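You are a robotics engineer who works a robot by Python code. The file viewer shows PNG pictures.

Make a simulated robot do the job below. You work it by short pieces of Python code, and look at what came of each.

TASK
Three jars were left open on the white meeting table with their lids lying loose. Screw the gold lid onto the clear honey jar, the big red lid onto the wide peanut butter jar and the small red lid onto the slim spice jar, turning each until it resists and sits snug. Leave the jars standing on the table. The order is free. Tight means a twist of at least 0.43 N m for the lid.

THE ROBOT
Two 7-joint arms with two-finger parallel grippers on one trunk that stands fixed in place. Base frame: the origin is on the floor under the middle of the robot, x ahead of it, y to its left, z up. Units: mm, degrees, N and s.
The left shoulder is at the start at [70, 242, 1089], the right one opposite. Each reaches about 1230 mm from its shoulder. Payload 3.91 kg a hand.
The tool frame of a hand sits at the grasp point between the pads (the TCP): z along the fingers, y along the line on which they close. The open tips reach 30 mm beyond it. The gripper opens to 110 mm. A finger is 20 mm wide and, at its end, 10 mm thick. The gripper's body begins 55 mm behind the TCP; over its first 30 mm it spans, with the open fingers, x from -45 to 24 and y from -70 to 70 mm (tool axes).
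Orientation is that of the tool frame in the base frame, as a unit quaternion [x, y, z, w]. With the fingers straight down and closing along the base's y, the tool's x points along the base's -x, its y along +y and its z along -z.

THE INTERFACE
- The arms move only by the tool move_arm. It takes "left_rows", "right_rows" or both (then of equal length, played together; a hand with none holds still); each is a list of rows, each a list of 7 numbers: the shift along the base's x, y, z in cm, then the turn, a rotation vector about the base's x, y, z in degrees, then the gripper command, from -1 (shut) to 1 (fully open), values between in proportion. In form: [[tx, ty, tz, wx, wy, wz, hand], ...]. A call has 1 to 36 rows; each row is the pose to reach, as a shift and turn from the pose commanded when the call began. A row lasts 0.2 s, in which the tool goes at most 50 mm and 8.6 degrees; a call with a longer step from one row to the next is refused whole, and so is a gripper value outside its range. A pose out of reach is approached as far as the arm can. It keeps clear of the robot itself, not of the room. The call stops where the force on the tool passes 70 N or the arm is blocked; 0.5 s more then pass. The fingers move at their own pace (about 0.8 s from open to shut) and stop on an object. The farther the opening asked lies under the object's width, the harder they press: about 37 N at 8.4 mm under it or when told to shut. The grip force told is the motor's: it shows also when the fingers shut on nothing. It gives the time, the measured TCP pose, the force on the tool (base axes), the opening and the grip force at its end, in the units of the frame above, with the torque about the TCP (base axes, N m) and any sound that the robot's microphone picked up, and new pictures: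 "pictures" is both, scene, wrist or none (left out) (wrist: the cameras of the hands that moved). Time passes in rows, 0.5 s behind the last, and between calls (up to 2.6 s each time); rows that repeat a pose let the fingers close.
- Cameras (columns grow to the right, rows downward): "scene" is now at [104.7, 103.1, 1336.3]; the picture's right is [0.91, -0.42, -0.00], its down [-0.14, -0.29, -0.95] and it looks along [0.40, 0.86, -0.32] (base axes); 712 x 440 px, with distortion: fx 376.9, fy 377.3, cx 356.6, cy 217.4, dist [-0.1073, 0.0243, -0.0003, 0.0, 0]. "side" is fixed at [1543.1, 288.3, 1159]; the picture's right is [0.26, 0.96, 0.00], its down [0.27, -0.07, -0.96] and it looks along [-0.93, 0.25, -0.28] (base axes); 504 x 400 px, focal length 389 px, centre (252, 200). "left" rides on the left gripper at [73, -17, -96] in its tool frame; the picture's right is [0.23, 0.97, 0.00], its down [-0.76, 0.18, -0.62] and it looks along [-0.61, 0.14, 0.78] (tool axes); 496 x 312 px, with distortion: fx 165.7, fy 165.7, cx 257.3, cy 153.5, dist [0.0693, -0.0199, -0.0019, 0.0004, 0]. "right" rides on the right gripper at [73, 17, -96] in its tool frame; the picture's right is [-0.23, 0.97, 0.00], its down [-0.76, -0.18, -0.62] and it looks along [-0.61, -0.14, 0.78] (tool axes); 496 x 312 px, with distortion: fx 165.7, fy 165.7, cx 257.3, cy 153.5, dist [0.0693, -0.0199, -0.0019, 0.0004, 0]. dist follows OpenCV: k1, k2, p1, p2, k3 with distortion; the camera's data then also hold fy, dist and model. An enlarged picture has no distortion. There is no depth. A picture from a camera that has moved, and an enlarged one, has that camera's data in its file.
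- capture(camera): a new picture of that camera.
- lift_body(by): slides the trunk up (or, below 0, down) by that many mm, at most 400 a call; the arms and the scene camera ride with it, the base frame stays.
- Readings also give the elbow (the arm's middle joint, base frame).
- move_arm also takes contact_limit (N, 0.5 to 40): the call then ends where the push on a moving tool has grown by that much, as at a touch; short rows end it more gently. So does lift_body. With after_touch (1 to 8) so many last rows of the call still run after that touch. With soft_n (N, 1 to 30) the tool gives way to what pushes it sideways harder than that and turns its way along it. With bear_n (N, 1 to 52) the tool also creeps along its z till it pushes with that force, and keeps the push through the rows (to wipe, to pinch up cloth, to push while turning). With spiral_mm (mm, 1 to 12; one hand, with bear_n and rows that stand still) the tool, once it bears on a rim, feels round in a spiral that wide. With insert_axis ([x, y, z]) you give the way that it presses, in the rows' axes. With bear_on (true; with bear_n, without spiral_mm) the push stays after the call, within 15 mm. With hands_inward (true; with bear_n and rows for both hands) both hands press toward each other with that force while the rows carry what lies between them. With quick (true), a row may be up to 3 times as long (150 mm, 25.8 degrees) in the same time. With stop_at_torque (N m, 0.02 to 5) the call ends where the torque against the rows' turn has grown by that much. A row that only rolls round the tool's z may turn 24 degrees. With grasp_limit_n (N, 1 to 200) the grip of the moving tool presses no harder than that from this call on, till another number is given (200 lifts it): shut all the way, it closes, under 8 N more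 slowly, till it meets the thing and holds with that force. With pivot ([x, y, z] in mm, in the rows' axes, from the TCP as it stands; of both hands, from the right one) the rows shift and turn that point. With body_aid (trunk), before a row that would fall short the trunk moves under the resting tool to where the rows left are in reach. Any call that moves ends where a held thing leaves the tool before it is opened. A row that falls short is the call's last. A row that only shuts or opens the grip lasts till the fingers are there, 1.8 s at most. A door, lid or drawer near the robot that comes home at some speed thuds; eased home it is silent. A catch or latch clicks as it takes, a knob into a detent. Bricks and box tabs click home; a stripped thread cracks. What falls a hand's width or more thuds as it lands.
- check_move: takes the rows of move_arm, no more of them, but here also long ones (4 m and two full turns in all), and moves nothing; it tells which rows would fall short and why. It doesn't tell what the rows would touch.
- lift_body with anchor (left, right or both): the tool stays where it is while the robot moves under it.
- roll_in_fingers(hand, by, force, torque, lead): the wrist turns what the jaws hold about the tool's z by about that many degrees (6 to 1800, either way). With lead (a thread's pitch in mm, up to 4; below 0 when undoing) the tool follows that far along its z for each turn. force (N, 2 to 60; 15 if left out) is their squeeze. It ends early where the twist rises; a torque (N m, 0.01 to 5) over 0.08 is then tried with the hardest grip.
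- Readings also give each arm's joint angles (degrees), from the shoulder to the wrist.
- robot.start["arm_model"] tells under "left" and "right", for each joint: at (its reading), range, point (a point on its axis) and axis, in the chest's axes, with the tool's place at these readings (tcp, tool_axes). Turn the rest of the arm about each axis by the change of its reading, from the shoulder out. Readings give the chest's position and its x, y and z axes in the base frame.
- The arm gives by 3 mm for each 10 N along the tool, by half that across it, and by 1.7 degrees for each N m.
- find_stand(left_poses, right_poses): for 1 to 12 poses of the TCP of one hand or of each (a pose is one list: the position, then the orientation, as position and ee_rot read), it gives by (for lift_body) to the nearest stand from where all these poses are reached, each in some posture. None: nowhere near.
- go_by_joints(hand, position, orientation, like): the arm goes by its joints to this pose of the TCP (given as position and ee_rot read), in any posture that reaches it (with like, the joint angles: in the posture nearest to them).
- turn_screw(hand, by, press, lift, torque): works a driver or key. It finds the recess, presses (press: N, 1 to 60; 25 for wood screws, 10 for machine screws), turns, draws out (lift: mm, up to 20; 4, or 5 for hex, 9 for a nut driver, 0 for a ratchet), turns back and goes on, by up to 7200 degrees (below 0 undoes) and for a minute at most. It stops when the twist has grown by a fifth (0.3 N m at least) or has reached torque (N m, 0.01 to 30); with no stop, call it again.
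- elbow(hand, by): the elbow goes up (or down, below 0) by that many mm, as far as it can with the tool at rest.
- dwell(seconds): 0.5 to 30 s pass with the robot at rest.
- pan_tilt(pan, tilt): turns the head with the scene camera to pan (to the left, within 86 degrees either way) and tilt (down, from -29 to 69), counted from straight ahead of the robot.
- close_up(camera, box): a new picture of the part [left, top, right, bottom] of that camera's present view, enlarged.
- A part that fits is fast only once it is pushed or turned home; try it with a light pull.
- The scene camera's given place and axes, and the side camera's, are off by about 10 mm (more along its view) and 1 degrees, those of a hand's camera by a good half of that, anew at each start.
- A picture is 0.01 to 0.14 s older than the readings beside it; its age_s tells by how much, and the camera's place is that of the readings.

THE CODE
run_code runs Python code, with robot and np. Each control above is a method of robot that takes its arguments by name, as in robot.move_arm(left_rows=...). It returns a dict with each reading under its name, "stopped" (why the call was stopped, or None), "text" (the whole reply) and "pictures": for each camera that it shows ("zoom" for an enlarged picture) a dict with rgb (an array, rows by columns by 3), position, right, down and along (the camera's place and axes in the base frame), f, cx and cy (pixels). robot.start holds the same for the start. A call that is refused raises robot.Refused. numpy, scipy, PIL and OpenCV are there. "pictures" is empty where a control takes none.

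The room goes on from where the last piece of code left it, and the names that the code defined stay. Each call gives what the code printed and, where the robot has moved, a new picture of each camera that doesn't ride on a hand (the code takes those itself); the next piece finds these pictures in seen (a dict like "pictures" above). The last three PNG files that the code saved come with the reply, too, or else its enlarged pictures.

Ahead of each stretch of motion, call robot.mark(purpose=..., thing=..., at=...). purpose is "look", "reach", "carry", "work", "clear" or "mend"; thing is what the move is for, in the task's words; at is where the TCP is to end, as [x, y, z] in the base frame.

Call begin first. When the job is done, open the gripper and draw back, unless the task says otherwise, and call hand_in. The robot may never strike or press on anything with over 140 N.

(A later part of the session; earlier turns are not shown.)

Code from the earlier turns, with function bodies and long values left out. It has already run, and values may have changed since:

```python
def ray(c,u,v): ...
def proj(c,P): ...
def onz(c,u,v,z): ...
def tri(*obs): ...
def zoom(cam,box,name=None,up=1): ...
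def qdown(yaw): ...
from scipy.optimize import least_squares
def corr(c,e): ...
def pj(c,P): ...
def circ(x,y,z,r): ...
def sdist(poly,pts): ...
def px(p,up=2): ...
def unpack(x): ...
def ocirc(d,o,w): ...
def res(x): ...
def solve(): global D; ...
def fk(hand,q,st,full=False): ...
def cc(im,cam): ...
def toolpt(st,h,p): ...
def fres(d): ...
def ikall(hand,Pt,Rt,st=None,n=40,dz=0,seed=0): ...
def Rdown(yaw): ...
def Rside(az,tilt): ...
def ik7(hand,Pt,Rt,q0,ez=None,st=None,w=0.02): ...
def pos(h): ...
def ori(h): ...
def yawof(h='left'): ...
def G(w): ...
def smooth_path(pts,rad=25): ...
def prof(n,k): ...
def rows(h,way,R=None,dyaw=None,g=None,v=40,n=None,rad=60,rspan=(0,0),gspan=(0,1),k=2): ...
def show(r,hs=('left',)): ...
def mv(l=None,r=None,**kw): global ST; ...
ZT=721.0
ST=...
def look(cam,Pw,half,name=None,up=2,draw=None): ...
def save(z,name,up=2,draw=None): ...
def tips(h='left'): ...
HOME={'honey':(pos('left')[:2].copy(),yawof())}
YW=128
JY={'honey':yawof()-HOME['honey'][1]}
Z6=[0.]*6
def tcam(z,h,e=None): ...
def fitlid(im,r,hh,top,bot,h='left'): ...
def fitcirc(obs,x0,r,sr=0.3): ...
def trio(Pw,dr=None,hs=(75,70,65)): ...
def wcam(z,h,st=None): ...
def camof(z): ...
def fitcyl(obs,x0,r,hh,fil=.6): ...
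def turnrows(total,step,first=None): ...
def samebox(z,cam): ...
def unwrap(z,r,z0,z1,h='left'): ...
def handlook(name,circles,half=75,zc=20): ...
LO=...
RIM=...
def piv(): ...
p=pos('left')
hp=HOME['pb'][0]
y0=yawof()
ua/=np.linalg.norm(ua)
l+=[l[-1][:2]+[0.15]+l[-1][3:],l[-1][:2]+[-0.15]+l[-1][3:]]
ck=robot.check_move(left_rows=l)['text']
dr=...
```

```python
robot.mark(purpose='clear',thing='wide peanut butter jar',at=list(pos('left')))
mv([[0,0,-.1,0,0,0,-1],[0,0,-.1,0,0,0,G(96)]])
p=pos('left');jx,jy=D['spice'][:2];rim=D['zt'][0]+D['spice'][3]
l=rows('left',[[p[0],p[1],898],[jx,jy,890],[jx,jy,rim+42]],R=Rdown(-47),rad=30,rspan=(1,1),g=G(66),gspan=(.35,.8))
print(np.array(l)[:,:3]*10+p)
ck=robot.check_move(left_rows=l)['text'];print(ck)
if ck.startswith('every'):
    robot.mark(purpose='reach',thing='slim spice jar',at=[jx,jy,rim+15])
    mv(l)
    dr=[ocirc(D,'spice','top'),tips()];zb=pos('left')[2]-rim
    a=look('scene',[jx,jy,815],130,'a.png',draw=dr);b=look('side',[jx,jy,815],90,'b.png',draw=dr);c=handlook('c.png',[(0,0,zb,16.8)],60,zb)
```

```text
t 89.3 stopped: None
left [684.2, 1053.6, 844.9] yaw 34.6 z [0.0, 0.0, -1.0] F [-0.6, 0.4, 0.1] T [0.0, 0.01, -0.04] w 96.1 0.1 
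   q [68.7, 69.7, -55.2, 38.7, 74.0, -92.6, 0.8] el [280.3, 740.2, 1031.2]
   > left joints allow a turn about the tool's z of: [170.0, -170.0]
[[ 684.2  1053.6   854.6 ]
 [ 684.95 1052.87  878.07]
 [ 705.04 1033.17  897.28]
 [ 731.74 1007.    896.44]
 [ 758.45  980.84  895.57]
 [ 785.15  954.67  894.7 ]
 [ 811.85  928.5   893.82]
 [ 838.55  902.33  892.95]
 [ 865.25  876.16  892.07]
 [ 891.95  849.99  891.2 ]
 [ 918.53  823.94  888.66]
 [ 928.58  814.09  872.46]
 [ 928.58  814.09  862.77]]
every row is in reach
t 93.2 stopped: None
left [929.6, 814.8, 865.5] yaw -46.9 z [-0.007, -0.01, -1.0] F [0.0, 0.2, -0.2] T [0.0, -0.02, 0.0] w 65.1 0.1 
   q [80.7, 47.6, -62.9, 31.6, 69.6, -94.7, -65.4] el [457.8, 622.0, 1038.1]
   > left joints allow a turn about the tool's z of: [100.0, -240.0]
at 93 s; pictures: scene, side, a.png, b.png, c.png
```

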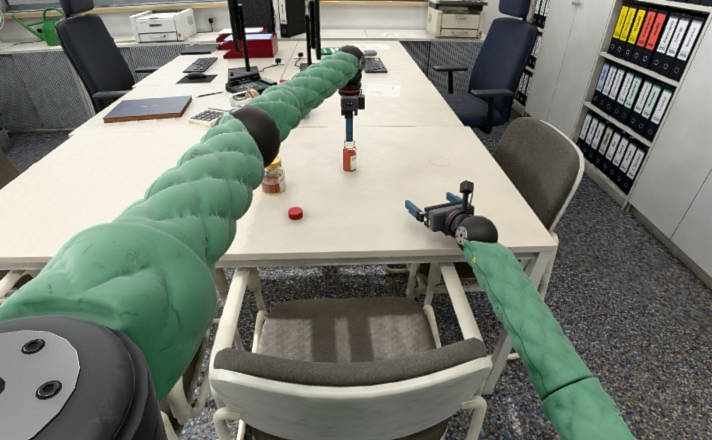

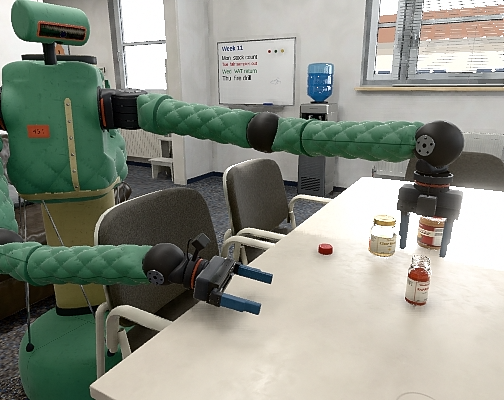

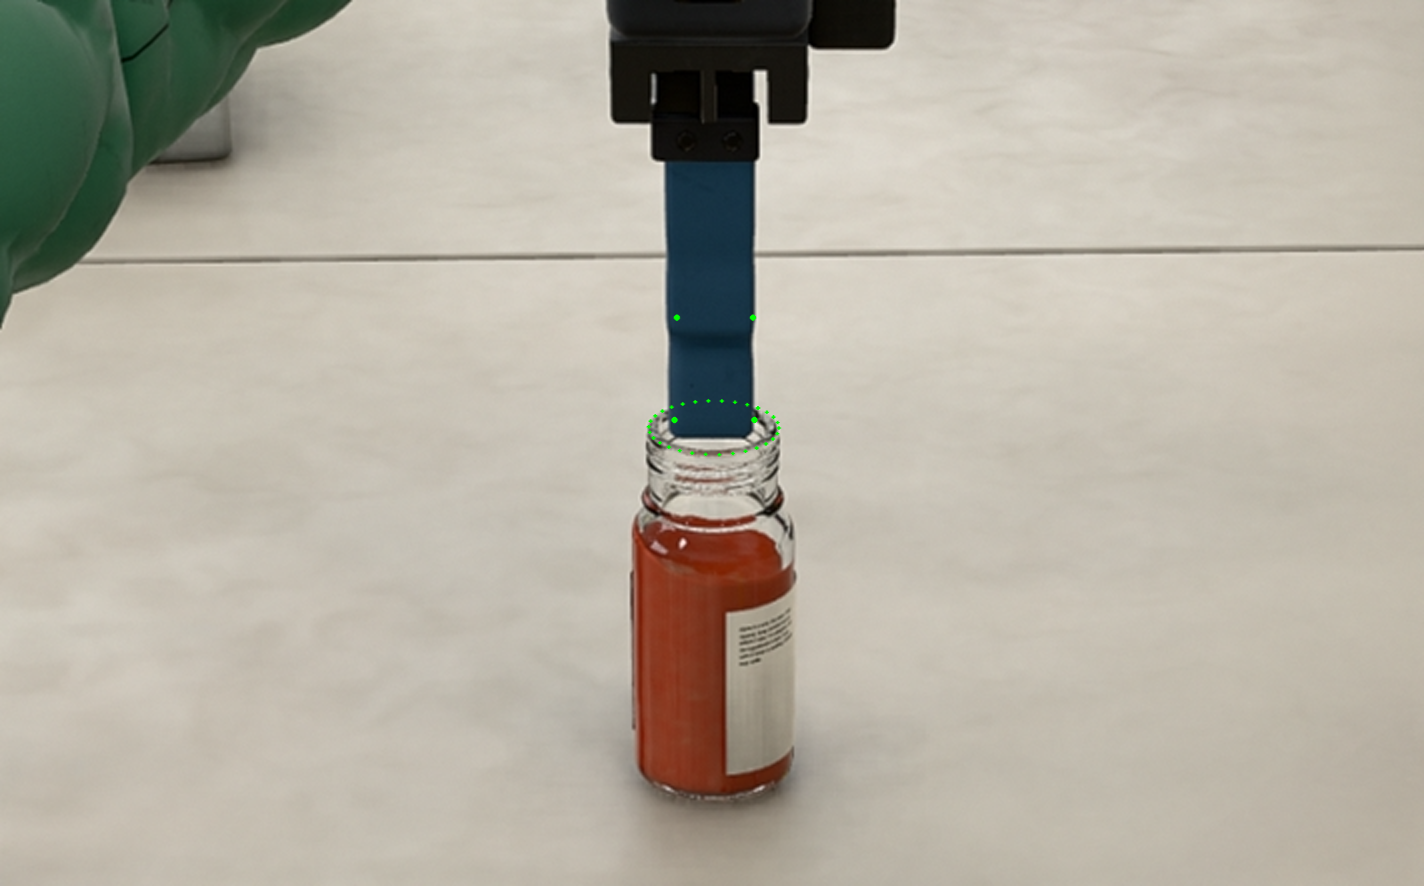

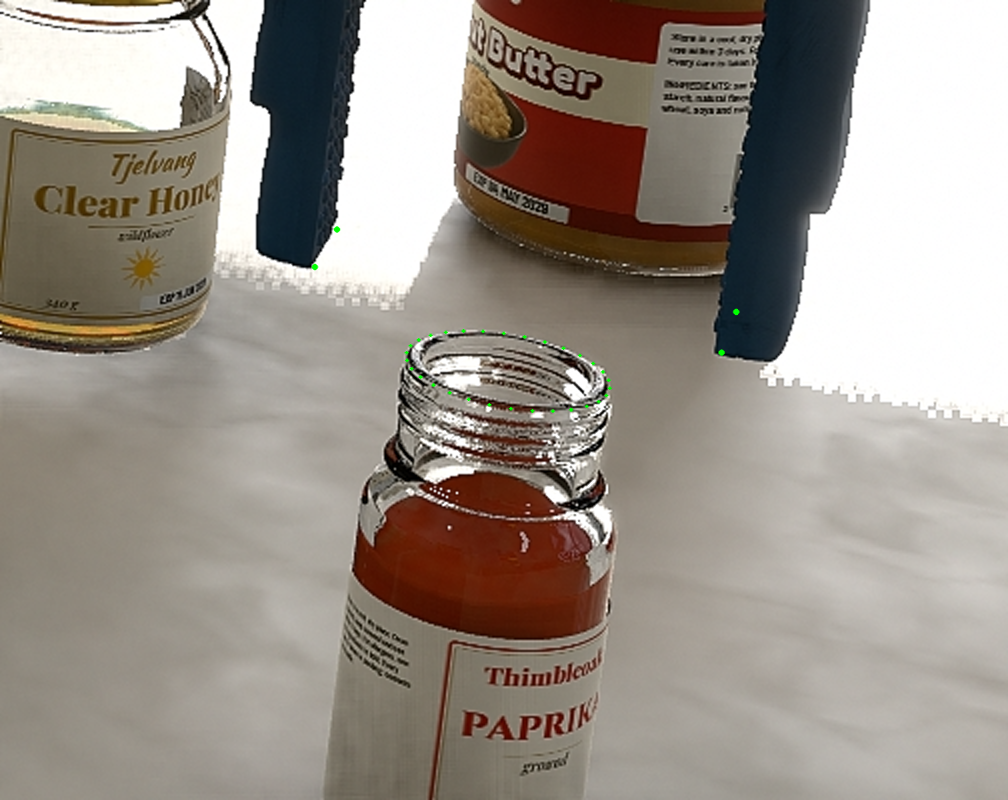

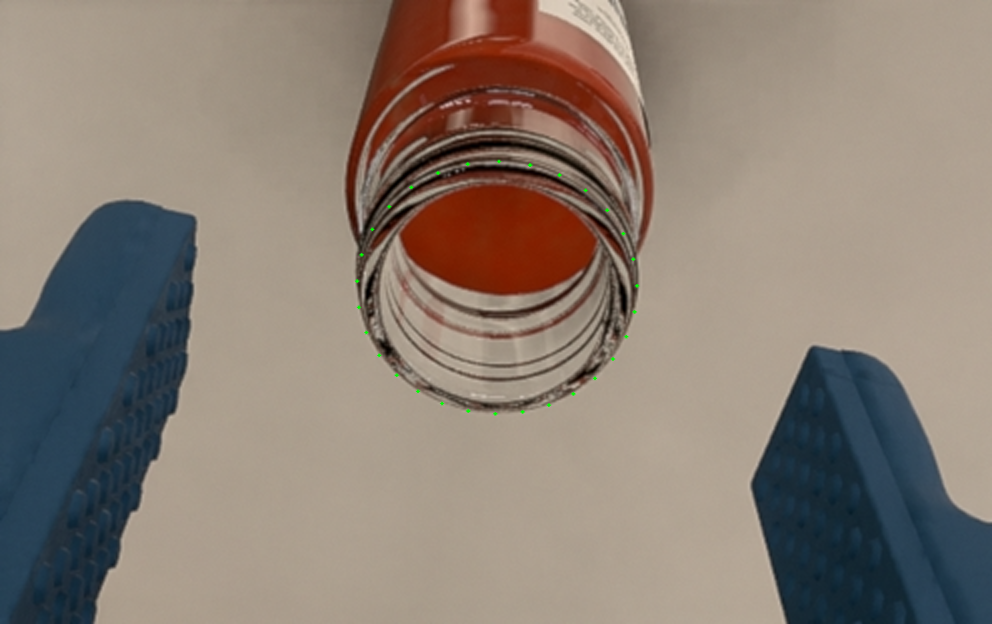

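```python
p=pos('left');T=toolpt(ST,'left',(0,0,44.7));T[2]=p[2]-29
l=rows('left',[T],R=Rdown(-47),n=3,g=G(50),k=1);l+=[l[-1][:6]+[-1]]
robot.mark(purpose='reach',thing='slim spice jar',at=list(T))
mv(l)
assert 28<ST['left_width']<38
c=handlook('c.png',[(0,0,15.7,16.8)],60,20)
HOME['spice']=(pos('left')[:2].copy(),yawof());p=pos('left');zg=p[2]
H=toolpt(ST,'right',(0,0,12.2))[:2];print(H)
l=rows('left',[p+[0,0,30],[*(H+90*ua),zg+26],[*H,zg+8]],R=Rdown(YW),dyaw=YW-yawof(),n=24,rspan=(1,1),rad=45)
r=[Z6+[1+(G(86)-1)*min(1,(i+1)/8)] for i in range(len(l))]
ck=robot.check_move(left_rows=l,right_rows=r)['text'];print(ck)
if ck.startswith('every'):
    robot.mark(purpose='carry',thing='slim spice jar',at=[*H,zg])
    mv(l,r)
    H=toolpt(ST,'right',(0,0,12.2))[:2];print(H)
    dr=[circ(*H,ZT+pos('left')[2]-zg+3,21.4),circ(*H,rim+pos('left')[2]-zg,16.8),tips('right')]
    a=look('scene',[*H,790],100,'a.png',draw=dr);b=look('side',[*H,785],100,'b.png',draw=dr)
```

```text
t 96.1 stopped: None
left [929.2, 813.6, 833.2] yaw -47.1 z [-0.0, 0.009, -1.0] F [-0.1, 0.4, 2.7] T [0.02, 0.07, 0.02] w 32.3 36.7 
   q [78.1, 47.8, -62.2, 32.6, 69.2, -92.4, -65.0] el [454.6, 623.2, 1023.6]
   > left joints allow a turn about the tool's z of: [100.0, -240.0]
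[880.09 480.42]
every row is in reach
t 101.1 stopped: None
left [877.2, 479.8, 842.1] yaw 127.9 z [-0.004, -0.0, -1.0] F [-0.5, 0.0, -1.3] T [-0.02, 0.01, 0.0] w 32.2 37.0 
   q [60.7, 49.3, -48.1, 82.4, 67.9, -104.9, 151.1] el [405.8, 632.1, 929.3]
right [874.6, 469.6, 771.0] yaw -116.1 z [0.474, 0.861, -0.182] F [0.7, 0.1, 0.7] T [0.02, 0.04, 0.03] w 86.1 0.0 
   q [49.6, -11.9, -57.1, 61.5, -130.6, 19.7, -15.3] el [480.0, -99.4, 763.8]
   > left joints allow a turn about the tool's z of: [320.0, -30.0]
   > right joints allow a turn about the tool's z of: [30.0, -220.0]
[880.38 480.11]
at 101 s; pictures: scene, side, c.png, a.png, b.png
```

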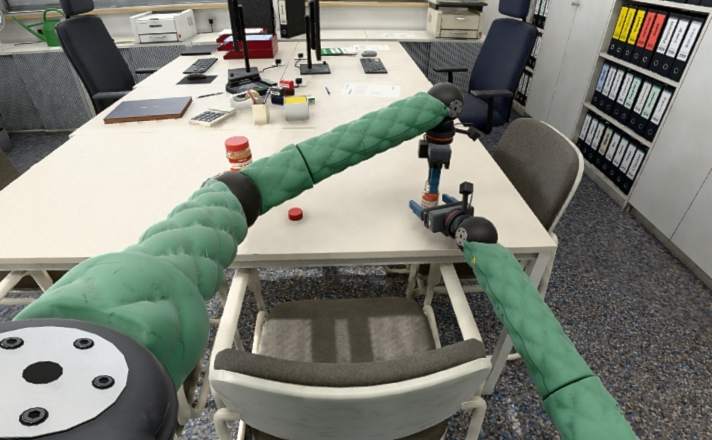

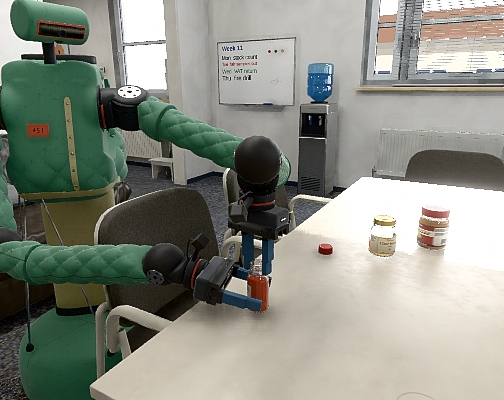

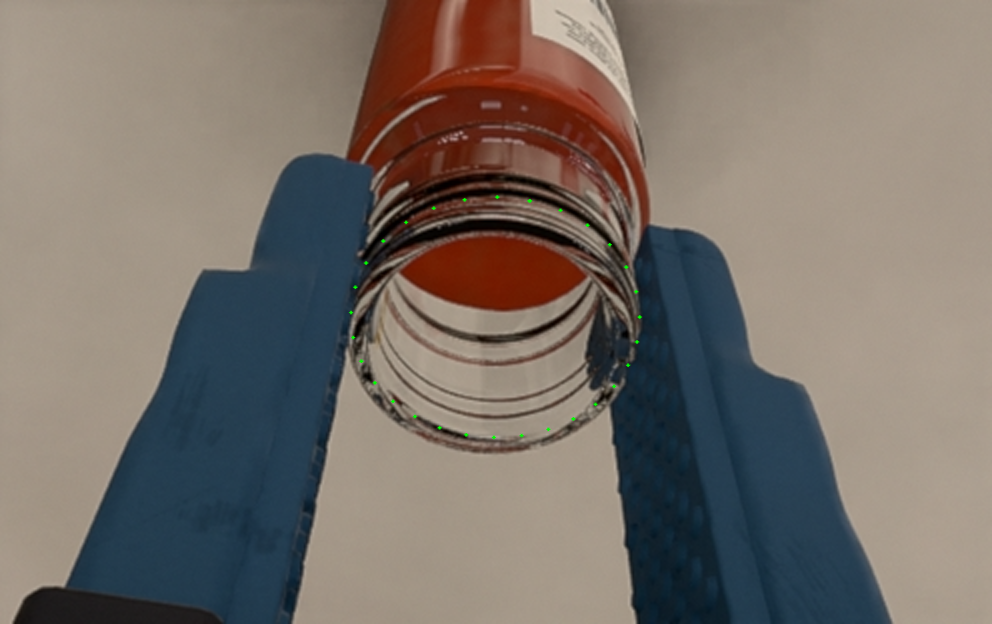

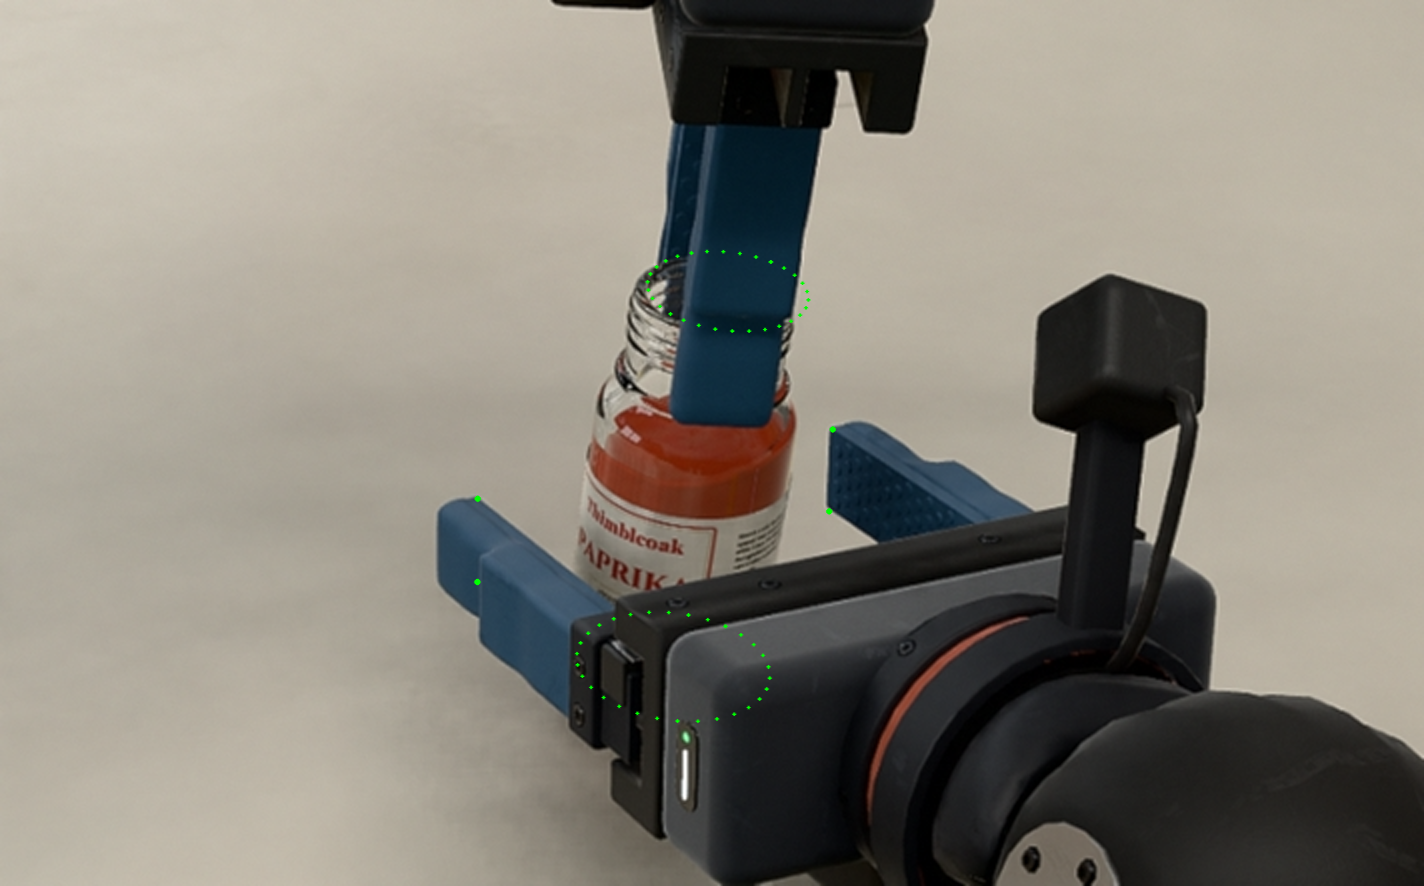

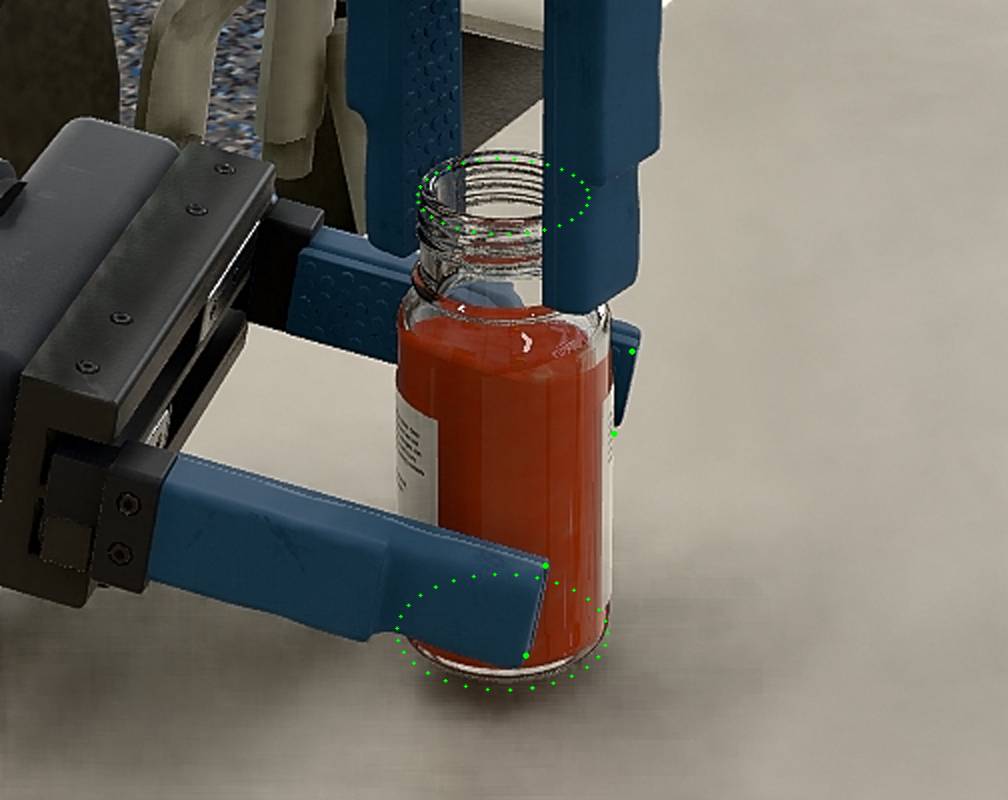

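```python
robot.mark(purpose='carry',thing='slim spice jar',at=[*H,zg])
mv([[0.35,-0.12,-z,0,0,0,-1] for z in (.4,.75,1.0)],contact_limit=5);show(ST,['right'])
H=toolpt(ST,'right',(0,0,12.2))[:2];print(H)
dr=[circ(*H,ZT+3,21.4),circ(*H,rim,16.8),tips('right')]
a=look('scene',[*H,790],100,'a.png',draw=dr);b=look('side',[*H,775],85,'b.png',draw=dr)
```

```text
t 102.1 stopped: None
left [882.0, 480.2, 832.2] yaw 128.0 z [-0.002, 0.001, -1.0] F [-0.3, 0.2, 2.8] T [0.0, -0.04, 0.0] w 32.2 36.3 
   q [60.3, 48.9, -48.2, 81.7, 67.3, -104.1, 150.7] el [410.3, 632.5, 925.6]
   > left joints allow a turn about the tool's z of: [320.0, -30.0]
t 102.1 stopped: None
right [874.2, 469.5, 771.3] yaw -116.1 z [0.474, 0.861, -0.182] F [-0.1, 0.5, 0.1] T [0.0, -0.01, -0.03] w 86.1 0.1 
   q [49.6, -11.9, -57.1, 61.5, -130.5, 19.6, -15.3] el [480.0, -99.4, 763.8]
   > left joints allow a turn about the tool's z of: [320.0, -30.0]
[879.98 480.01]
at 102 s; pictures: scene, side, a.png, b.png
```

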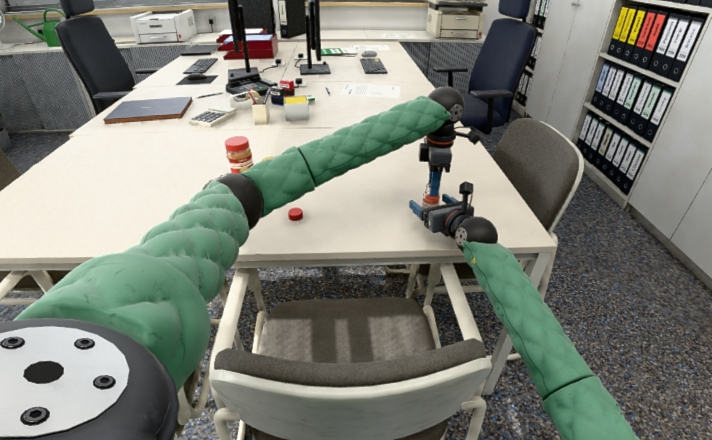

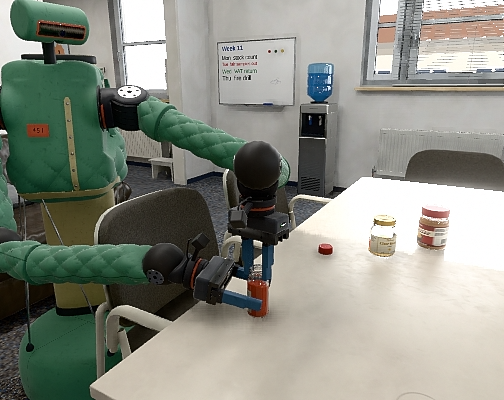

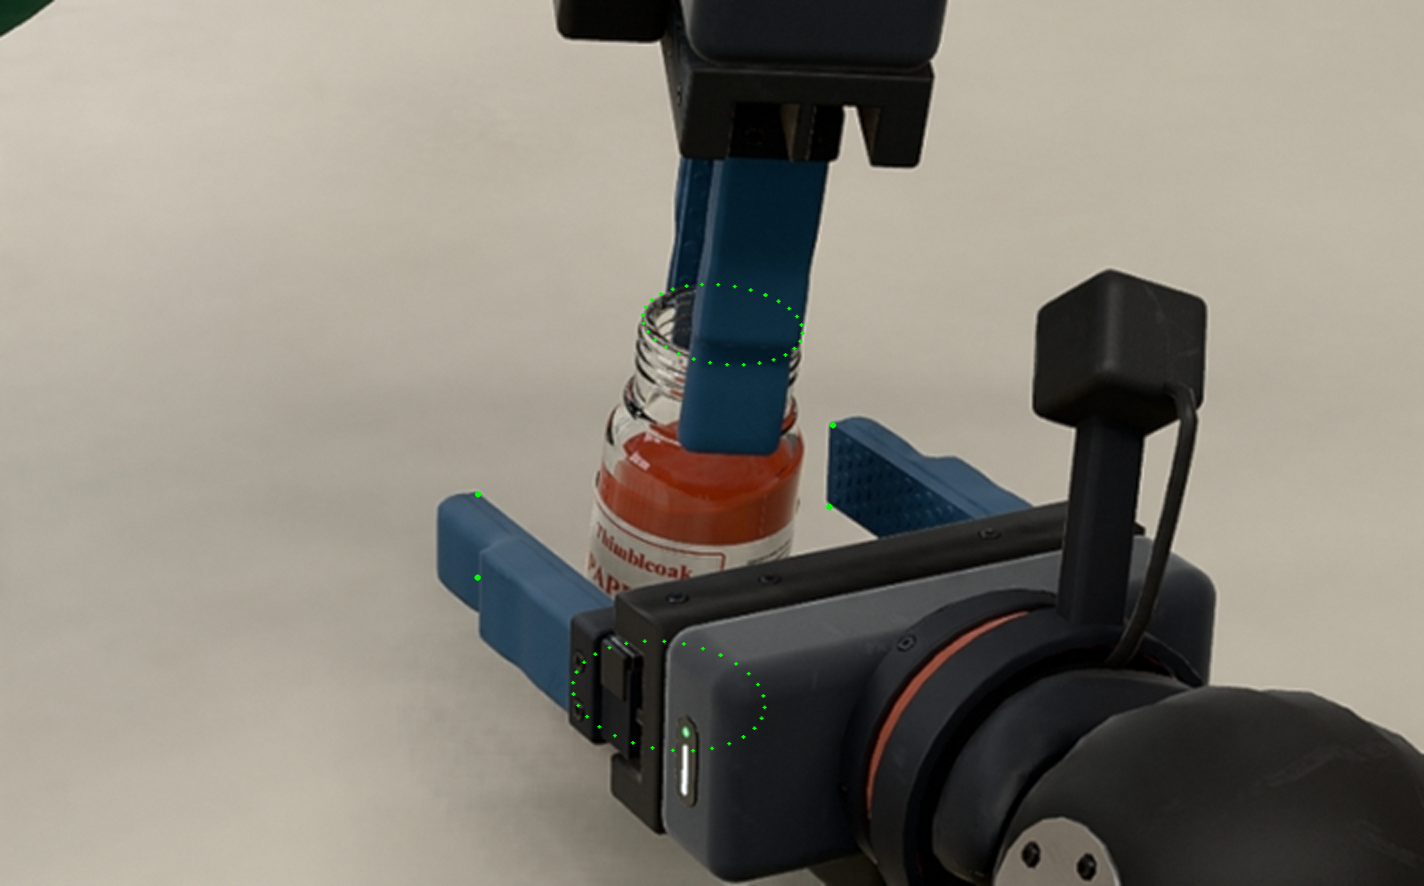

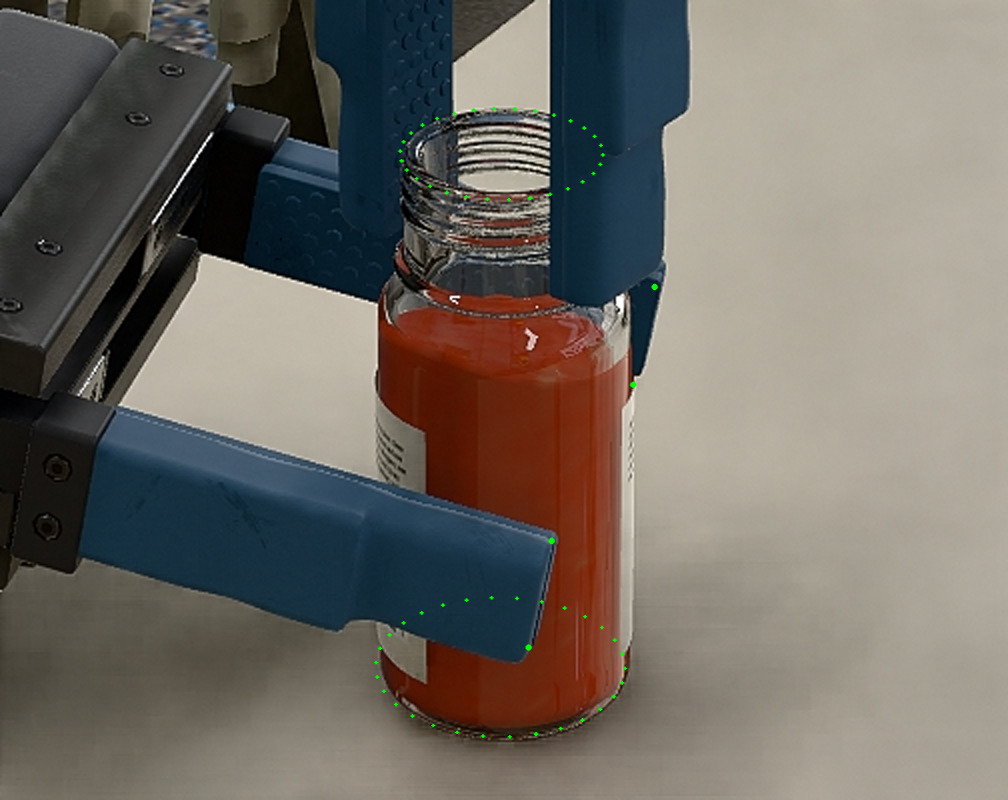

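```python
JY['spice']=yawof()-HOME['spice'][1]
robot.mark(purpose='reach',thing='slim spice jar',at=list(pos('right')))
mv([Z6+[G(62)],Z6+[G(62)]],[[0,0,-.05,0,0,0,G(54)],[0,0,-.12,0,0,0,-1]])
assert 38<ST['right_width']<48
gx,gy=D['small'][:2];p=pos('left')
l=rows('left',[p+[0,0,42],[770,595,868],[gx+12,gy-15,825],[gx,gy,795],[gx,gy,775]],R=Rdown(YW),rad=40)
print(np.array(l)[:,:3]*10+p)
ck=robot.check_move(left_rows=l)['text'];print(ck)
if ck.startswith('every'):
    robot.mark(purpose='reach',thing='small red lid',at=[gx,gy,753])
    mv(l)
    dr=[circ(*H,rim,16.8),circ(*H,ZT+3,21.4)]
    a=look('scene',[*H,790],90,'a.png',draw=dr);b=look('side',[*H,775],85,'b.png',draw=dr);zb=pos('left')[2]-ZT
    c=handlook('c.png',[(0,0,zb,19.5),(0,0,zb-16.7,19)],60,zb-10)
```

```text
t 104.5 stopped: None
left [882.2, 480.4, 832.5] yaw 127.9 z [-0.004, -0.0, -1.0] F [0.4, -0.5, 1.0] T [-0.03, 0.0, 0.05] w 62.0 0.0 
   q [60.3, 48.8, -48.2, 81.5, 67.5, -104.3, 150.6] el [409.8, 631.8, 925.1]
right [872.5, 469.7, 772.6] yaw -117.1 z [0.451, 0.874, -0.18] F [-0.6, -1.3, 3.7] T [0.06, 0.07, 0.04] w 42.1 37.2 
   q [50.9, -11.2, -59.1, 61.1, -125.6, 18.8, -17.3] el [490.4, -108.8, 772.8]
   > left joints allow a turn about the tool's z of: [320.0, -30.0]
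   > right joints allow a turn about the tool's z of: [40.0, -220.0]
[[882.2  480.4  842.67]
 [877.45 485.25 865.39]
 [851.15 512.12 872.7 ]
 [823.73 540.12 871.11]
 [796.32 568.13 869.5 ]
 [769.48 596.46 865.76]
 [743.88 625.17 858.21]
 [718.95 653.97 848.86]
 [694.02 682.76 839.51]
 [669.25 711.42 829.4 ]
 [648.62 735.85 808.15]
 [643.38 742.4  785.17]
 [643.33 742.46 775.  ]]
every row is in reach
t 108.2 stopped: None
left [644.0, 740.3, 772.5] yaw 127.9 z [0.002, 0.004, -1.0] F [-0.3, 0.0, 0.0] T [-0.04, -0.03, -0.02] w 62.0 0.0 
   q [34.8, 83.4, -42.0, 94.7, 83.5, -83.1, 137.1] el [140.8, 775.0, 1033.9]
   > left joints allow a turn about the tool's z of: [300.0, -30.0]
at 108 s; pictures: scene, side, a.png, b.png, c.png
```

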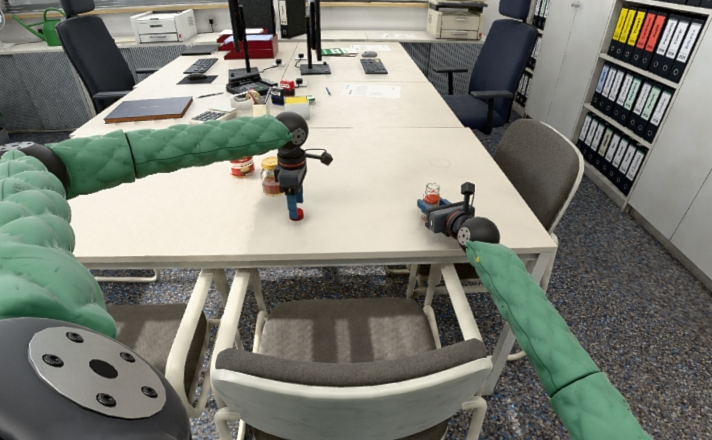

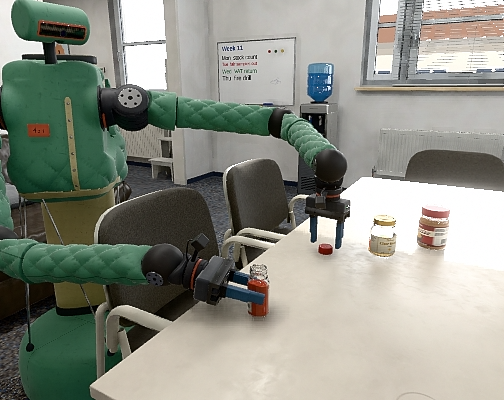

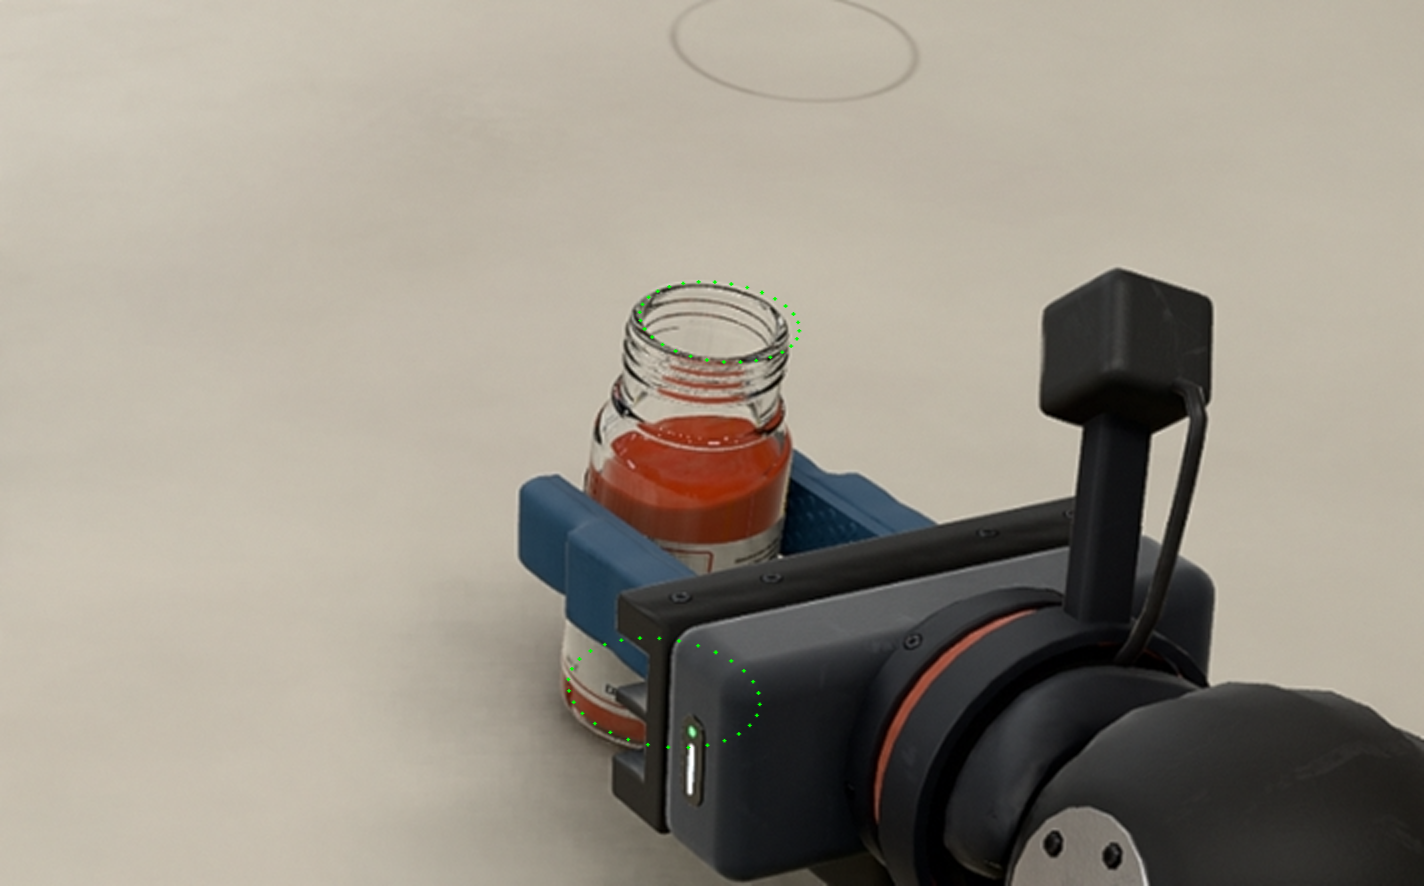

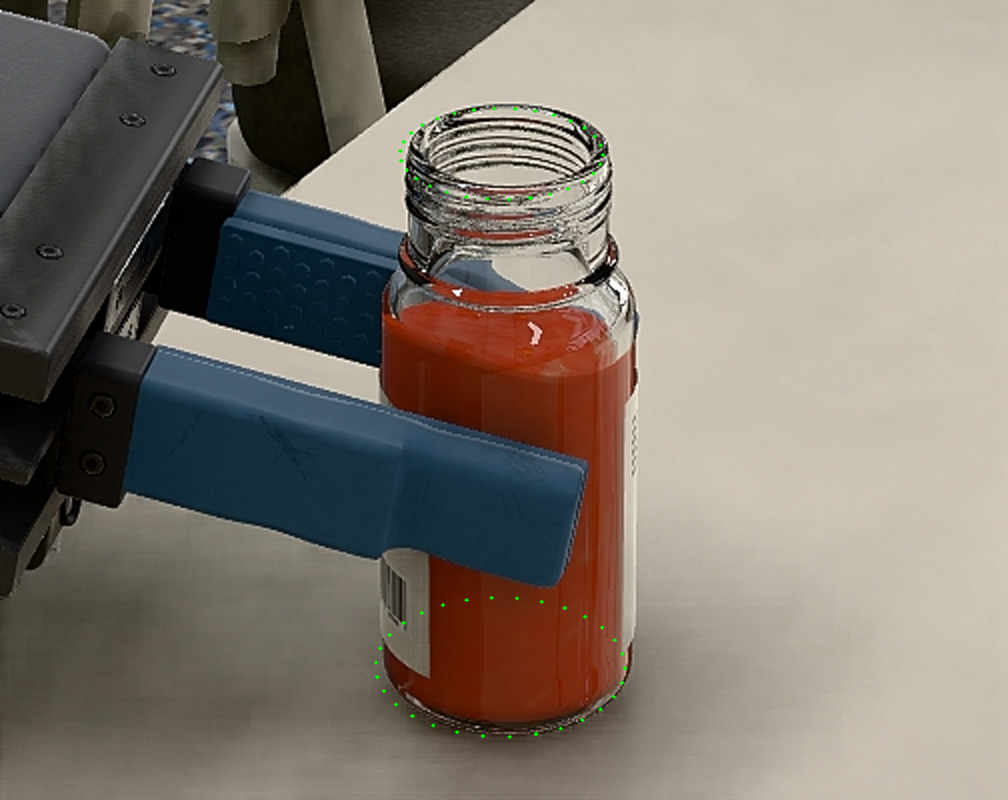

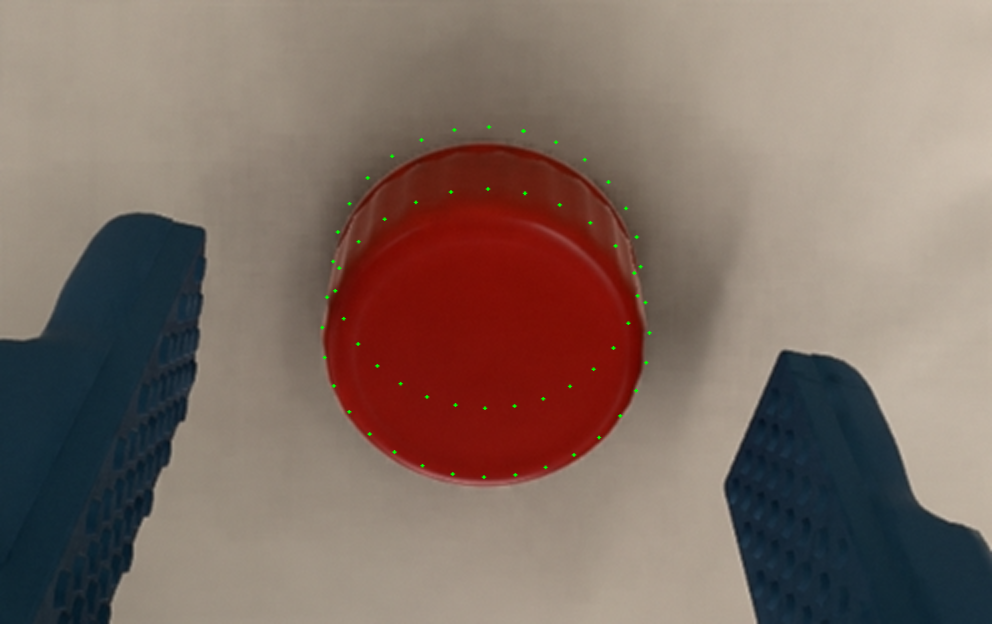

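```python
RIM=fitcirc([(a,[(629,320),(660,289),(700,283),(750,291),(789,332)]),(b,[(405,152),(445,112),(505,102),(570,113),(610,152)])],[*H,rim],16.8)
fitcirc([(a,[(561,690),(590,729),(640,747)]),(b,[(385,675),(430,720),(505,737),(580,721),(628,680)])],[*H,ZT],21.4)
top=[(323,345),(350,420),(420,473),(485,486),(560,468),(620,416),(644,340)];bot=[(490,143),(560,158),(410,162),(610,203),(360,203)]
zb=pos('left')[2]-ZT
f=lambda x:np.r_[sdist(pj(tcam(c,'left'),circ(x[0],x[1],x[2]-16.3,x[3]-.5)),px(top)),sdist(pj(tcam(c,'left'),circ(*x)),px(bot)),(x[3]-19.3)/.3,(x[2]-zb)/1.]
s=least_squares(f,[0,0,zb,19.5]);print(s.x,s.fun)
p=pos('left');T=toolpt(ST,'left',s.x[:3]);T[2]=p[2]-(s.x[2]-32.5)
print(T-p);assert np.linalg.norm((T-p)[:2])<4 and 17<p[2]-T[2]<22
l=rows('left',[T],n=3,g=G(50),k=1);l+=[l[-1][:6]+[-1]]
robot.mark(purpose='reach',thing='small red lid',at=list(T))
mv(l)
c=handlook('c.png',[(0,0,32.5,19.2),(0,0,32.5-16.3,18.7)],55,24)
```

```text
circle [878.29 481.5  820.6   16.94] res [-0.2  -1.24 -0.38  0.59  0.01  0.05  0.08  0.55  0.14  0.74  0.47]
circle [878.88 481.49 723.06  21.23] res [-0.52  0.32  0.1  -0.4  -0.16  0.68 -0.72  0.11 -0.57]
[-1.69  0.22 51.45 19.3 ] [ 0.31 -0.17  0.24  0.75 -0.09 -0.98 -0.14 -0.17  1.33 -0.76  0.05 -0.27
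 -0.   -0.05]
[ -1.13   1.39 -18.95]
t 109.9 stopped: None
left [641.7, 742.8, 753.9] yaw 127.9 z [0.002, 0.004, -1.0] F [0.4, -0.6, 0.2] T [0.01, 0.01, 0.01] w 37.9 37.2 
   q [33.6, 83.3, -42.5, 94.3, 83.1, -81.4, 136.8] el [140.0, 778.9, 1031.5]
   > left joints allow a turn about the tool's z of: [300.0, -30.0]
at 110 s; pictures: scene, side, c.png
```

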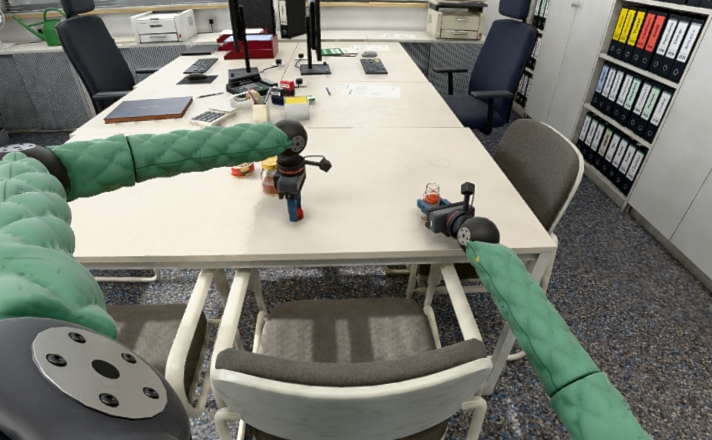

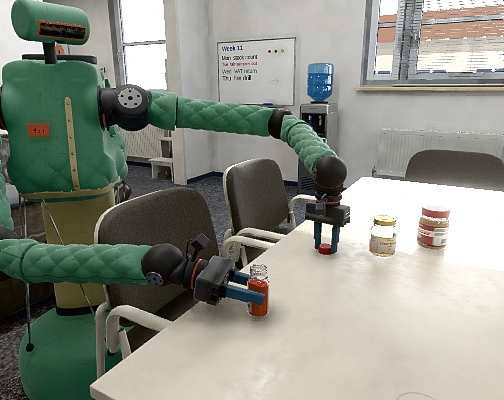

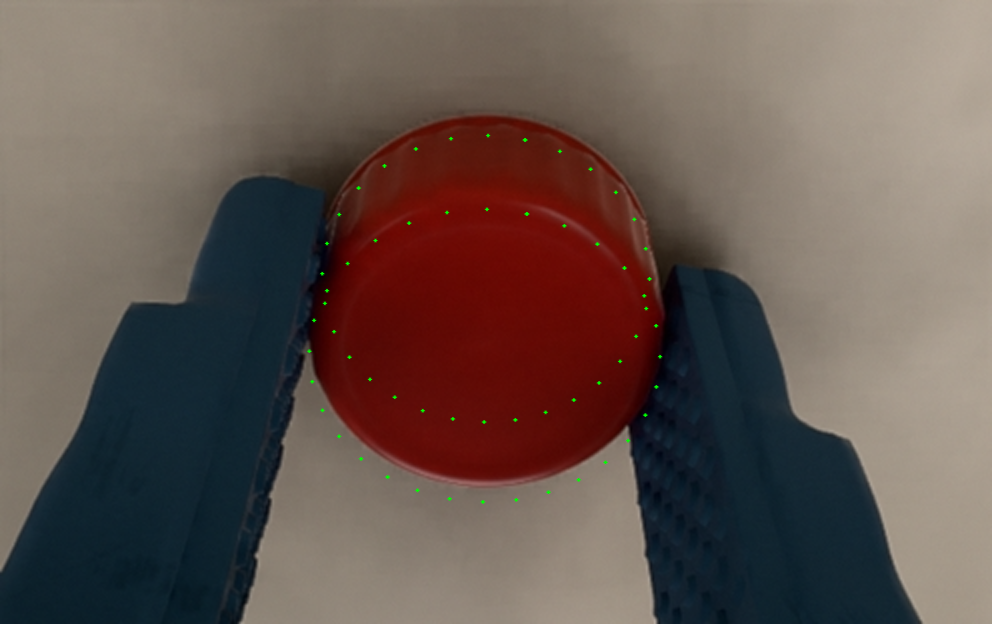

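```python
cS=c;LO=fitlid(c,19.3,17.0,[(313,355),(340,420),(410,471),(485,487),(560,472),(620,432),(663,335)],[(490,114),(570,135),(410,133),(630,188),(350,178)])
p=pos('left');off=Rdown(YW).apply([LO[0],0,0]);T=np.array([RIM[0]-off[0],RIM[1]-off[1],RIM[2]+32.5+7])
l=rows('left',[p+[0,0,45],[775,595,872],T+[0,0,16],T],R=Rdown(YW),rad=40)
ck=robot.check_move(left_rows=l)['text'];print(ck)
if ck.startswith('every'):
    robot.mark(purpose='carry',thing='small red lid',at=[T[0],T[1],843])
    mv(l)
    a5,b5,c5=trio([*RIM[:2],818],[circ(*RIM),circ(*toolpt(ST,'left',(LO[0],0,LO[2])),19.3)],hs=(75,70,55))
```

```text
lid in tool: x,y,zbottom,r [ 1.76 -0.17 33.43 19.29] [-0.93  0.26  0.29  0.82 -0.06 -0.86 -0.03  0.53  0.03 -0.57  0.12  0.48
 -0.09]
every row is in reach
t 113.6 stopped: None
left [876.8, 483.6, 861.1] yaw 127.8 z [-0.002, 0.001, -1.0] F [0.3, 0.1, -0.2] T [0.01, 0.02, 0.0] w 37.9 36.9 
   q [61.7, 49.5, -47.6, 82.5, 68.1, -106.2, 150.8] el [408.3, 634.4, 936.2]
   > left joints allow a turn about the tool's z of: [320.0, -20.0]
at 114 s; pictures: scene, side, a.png, b.png, c.png
```

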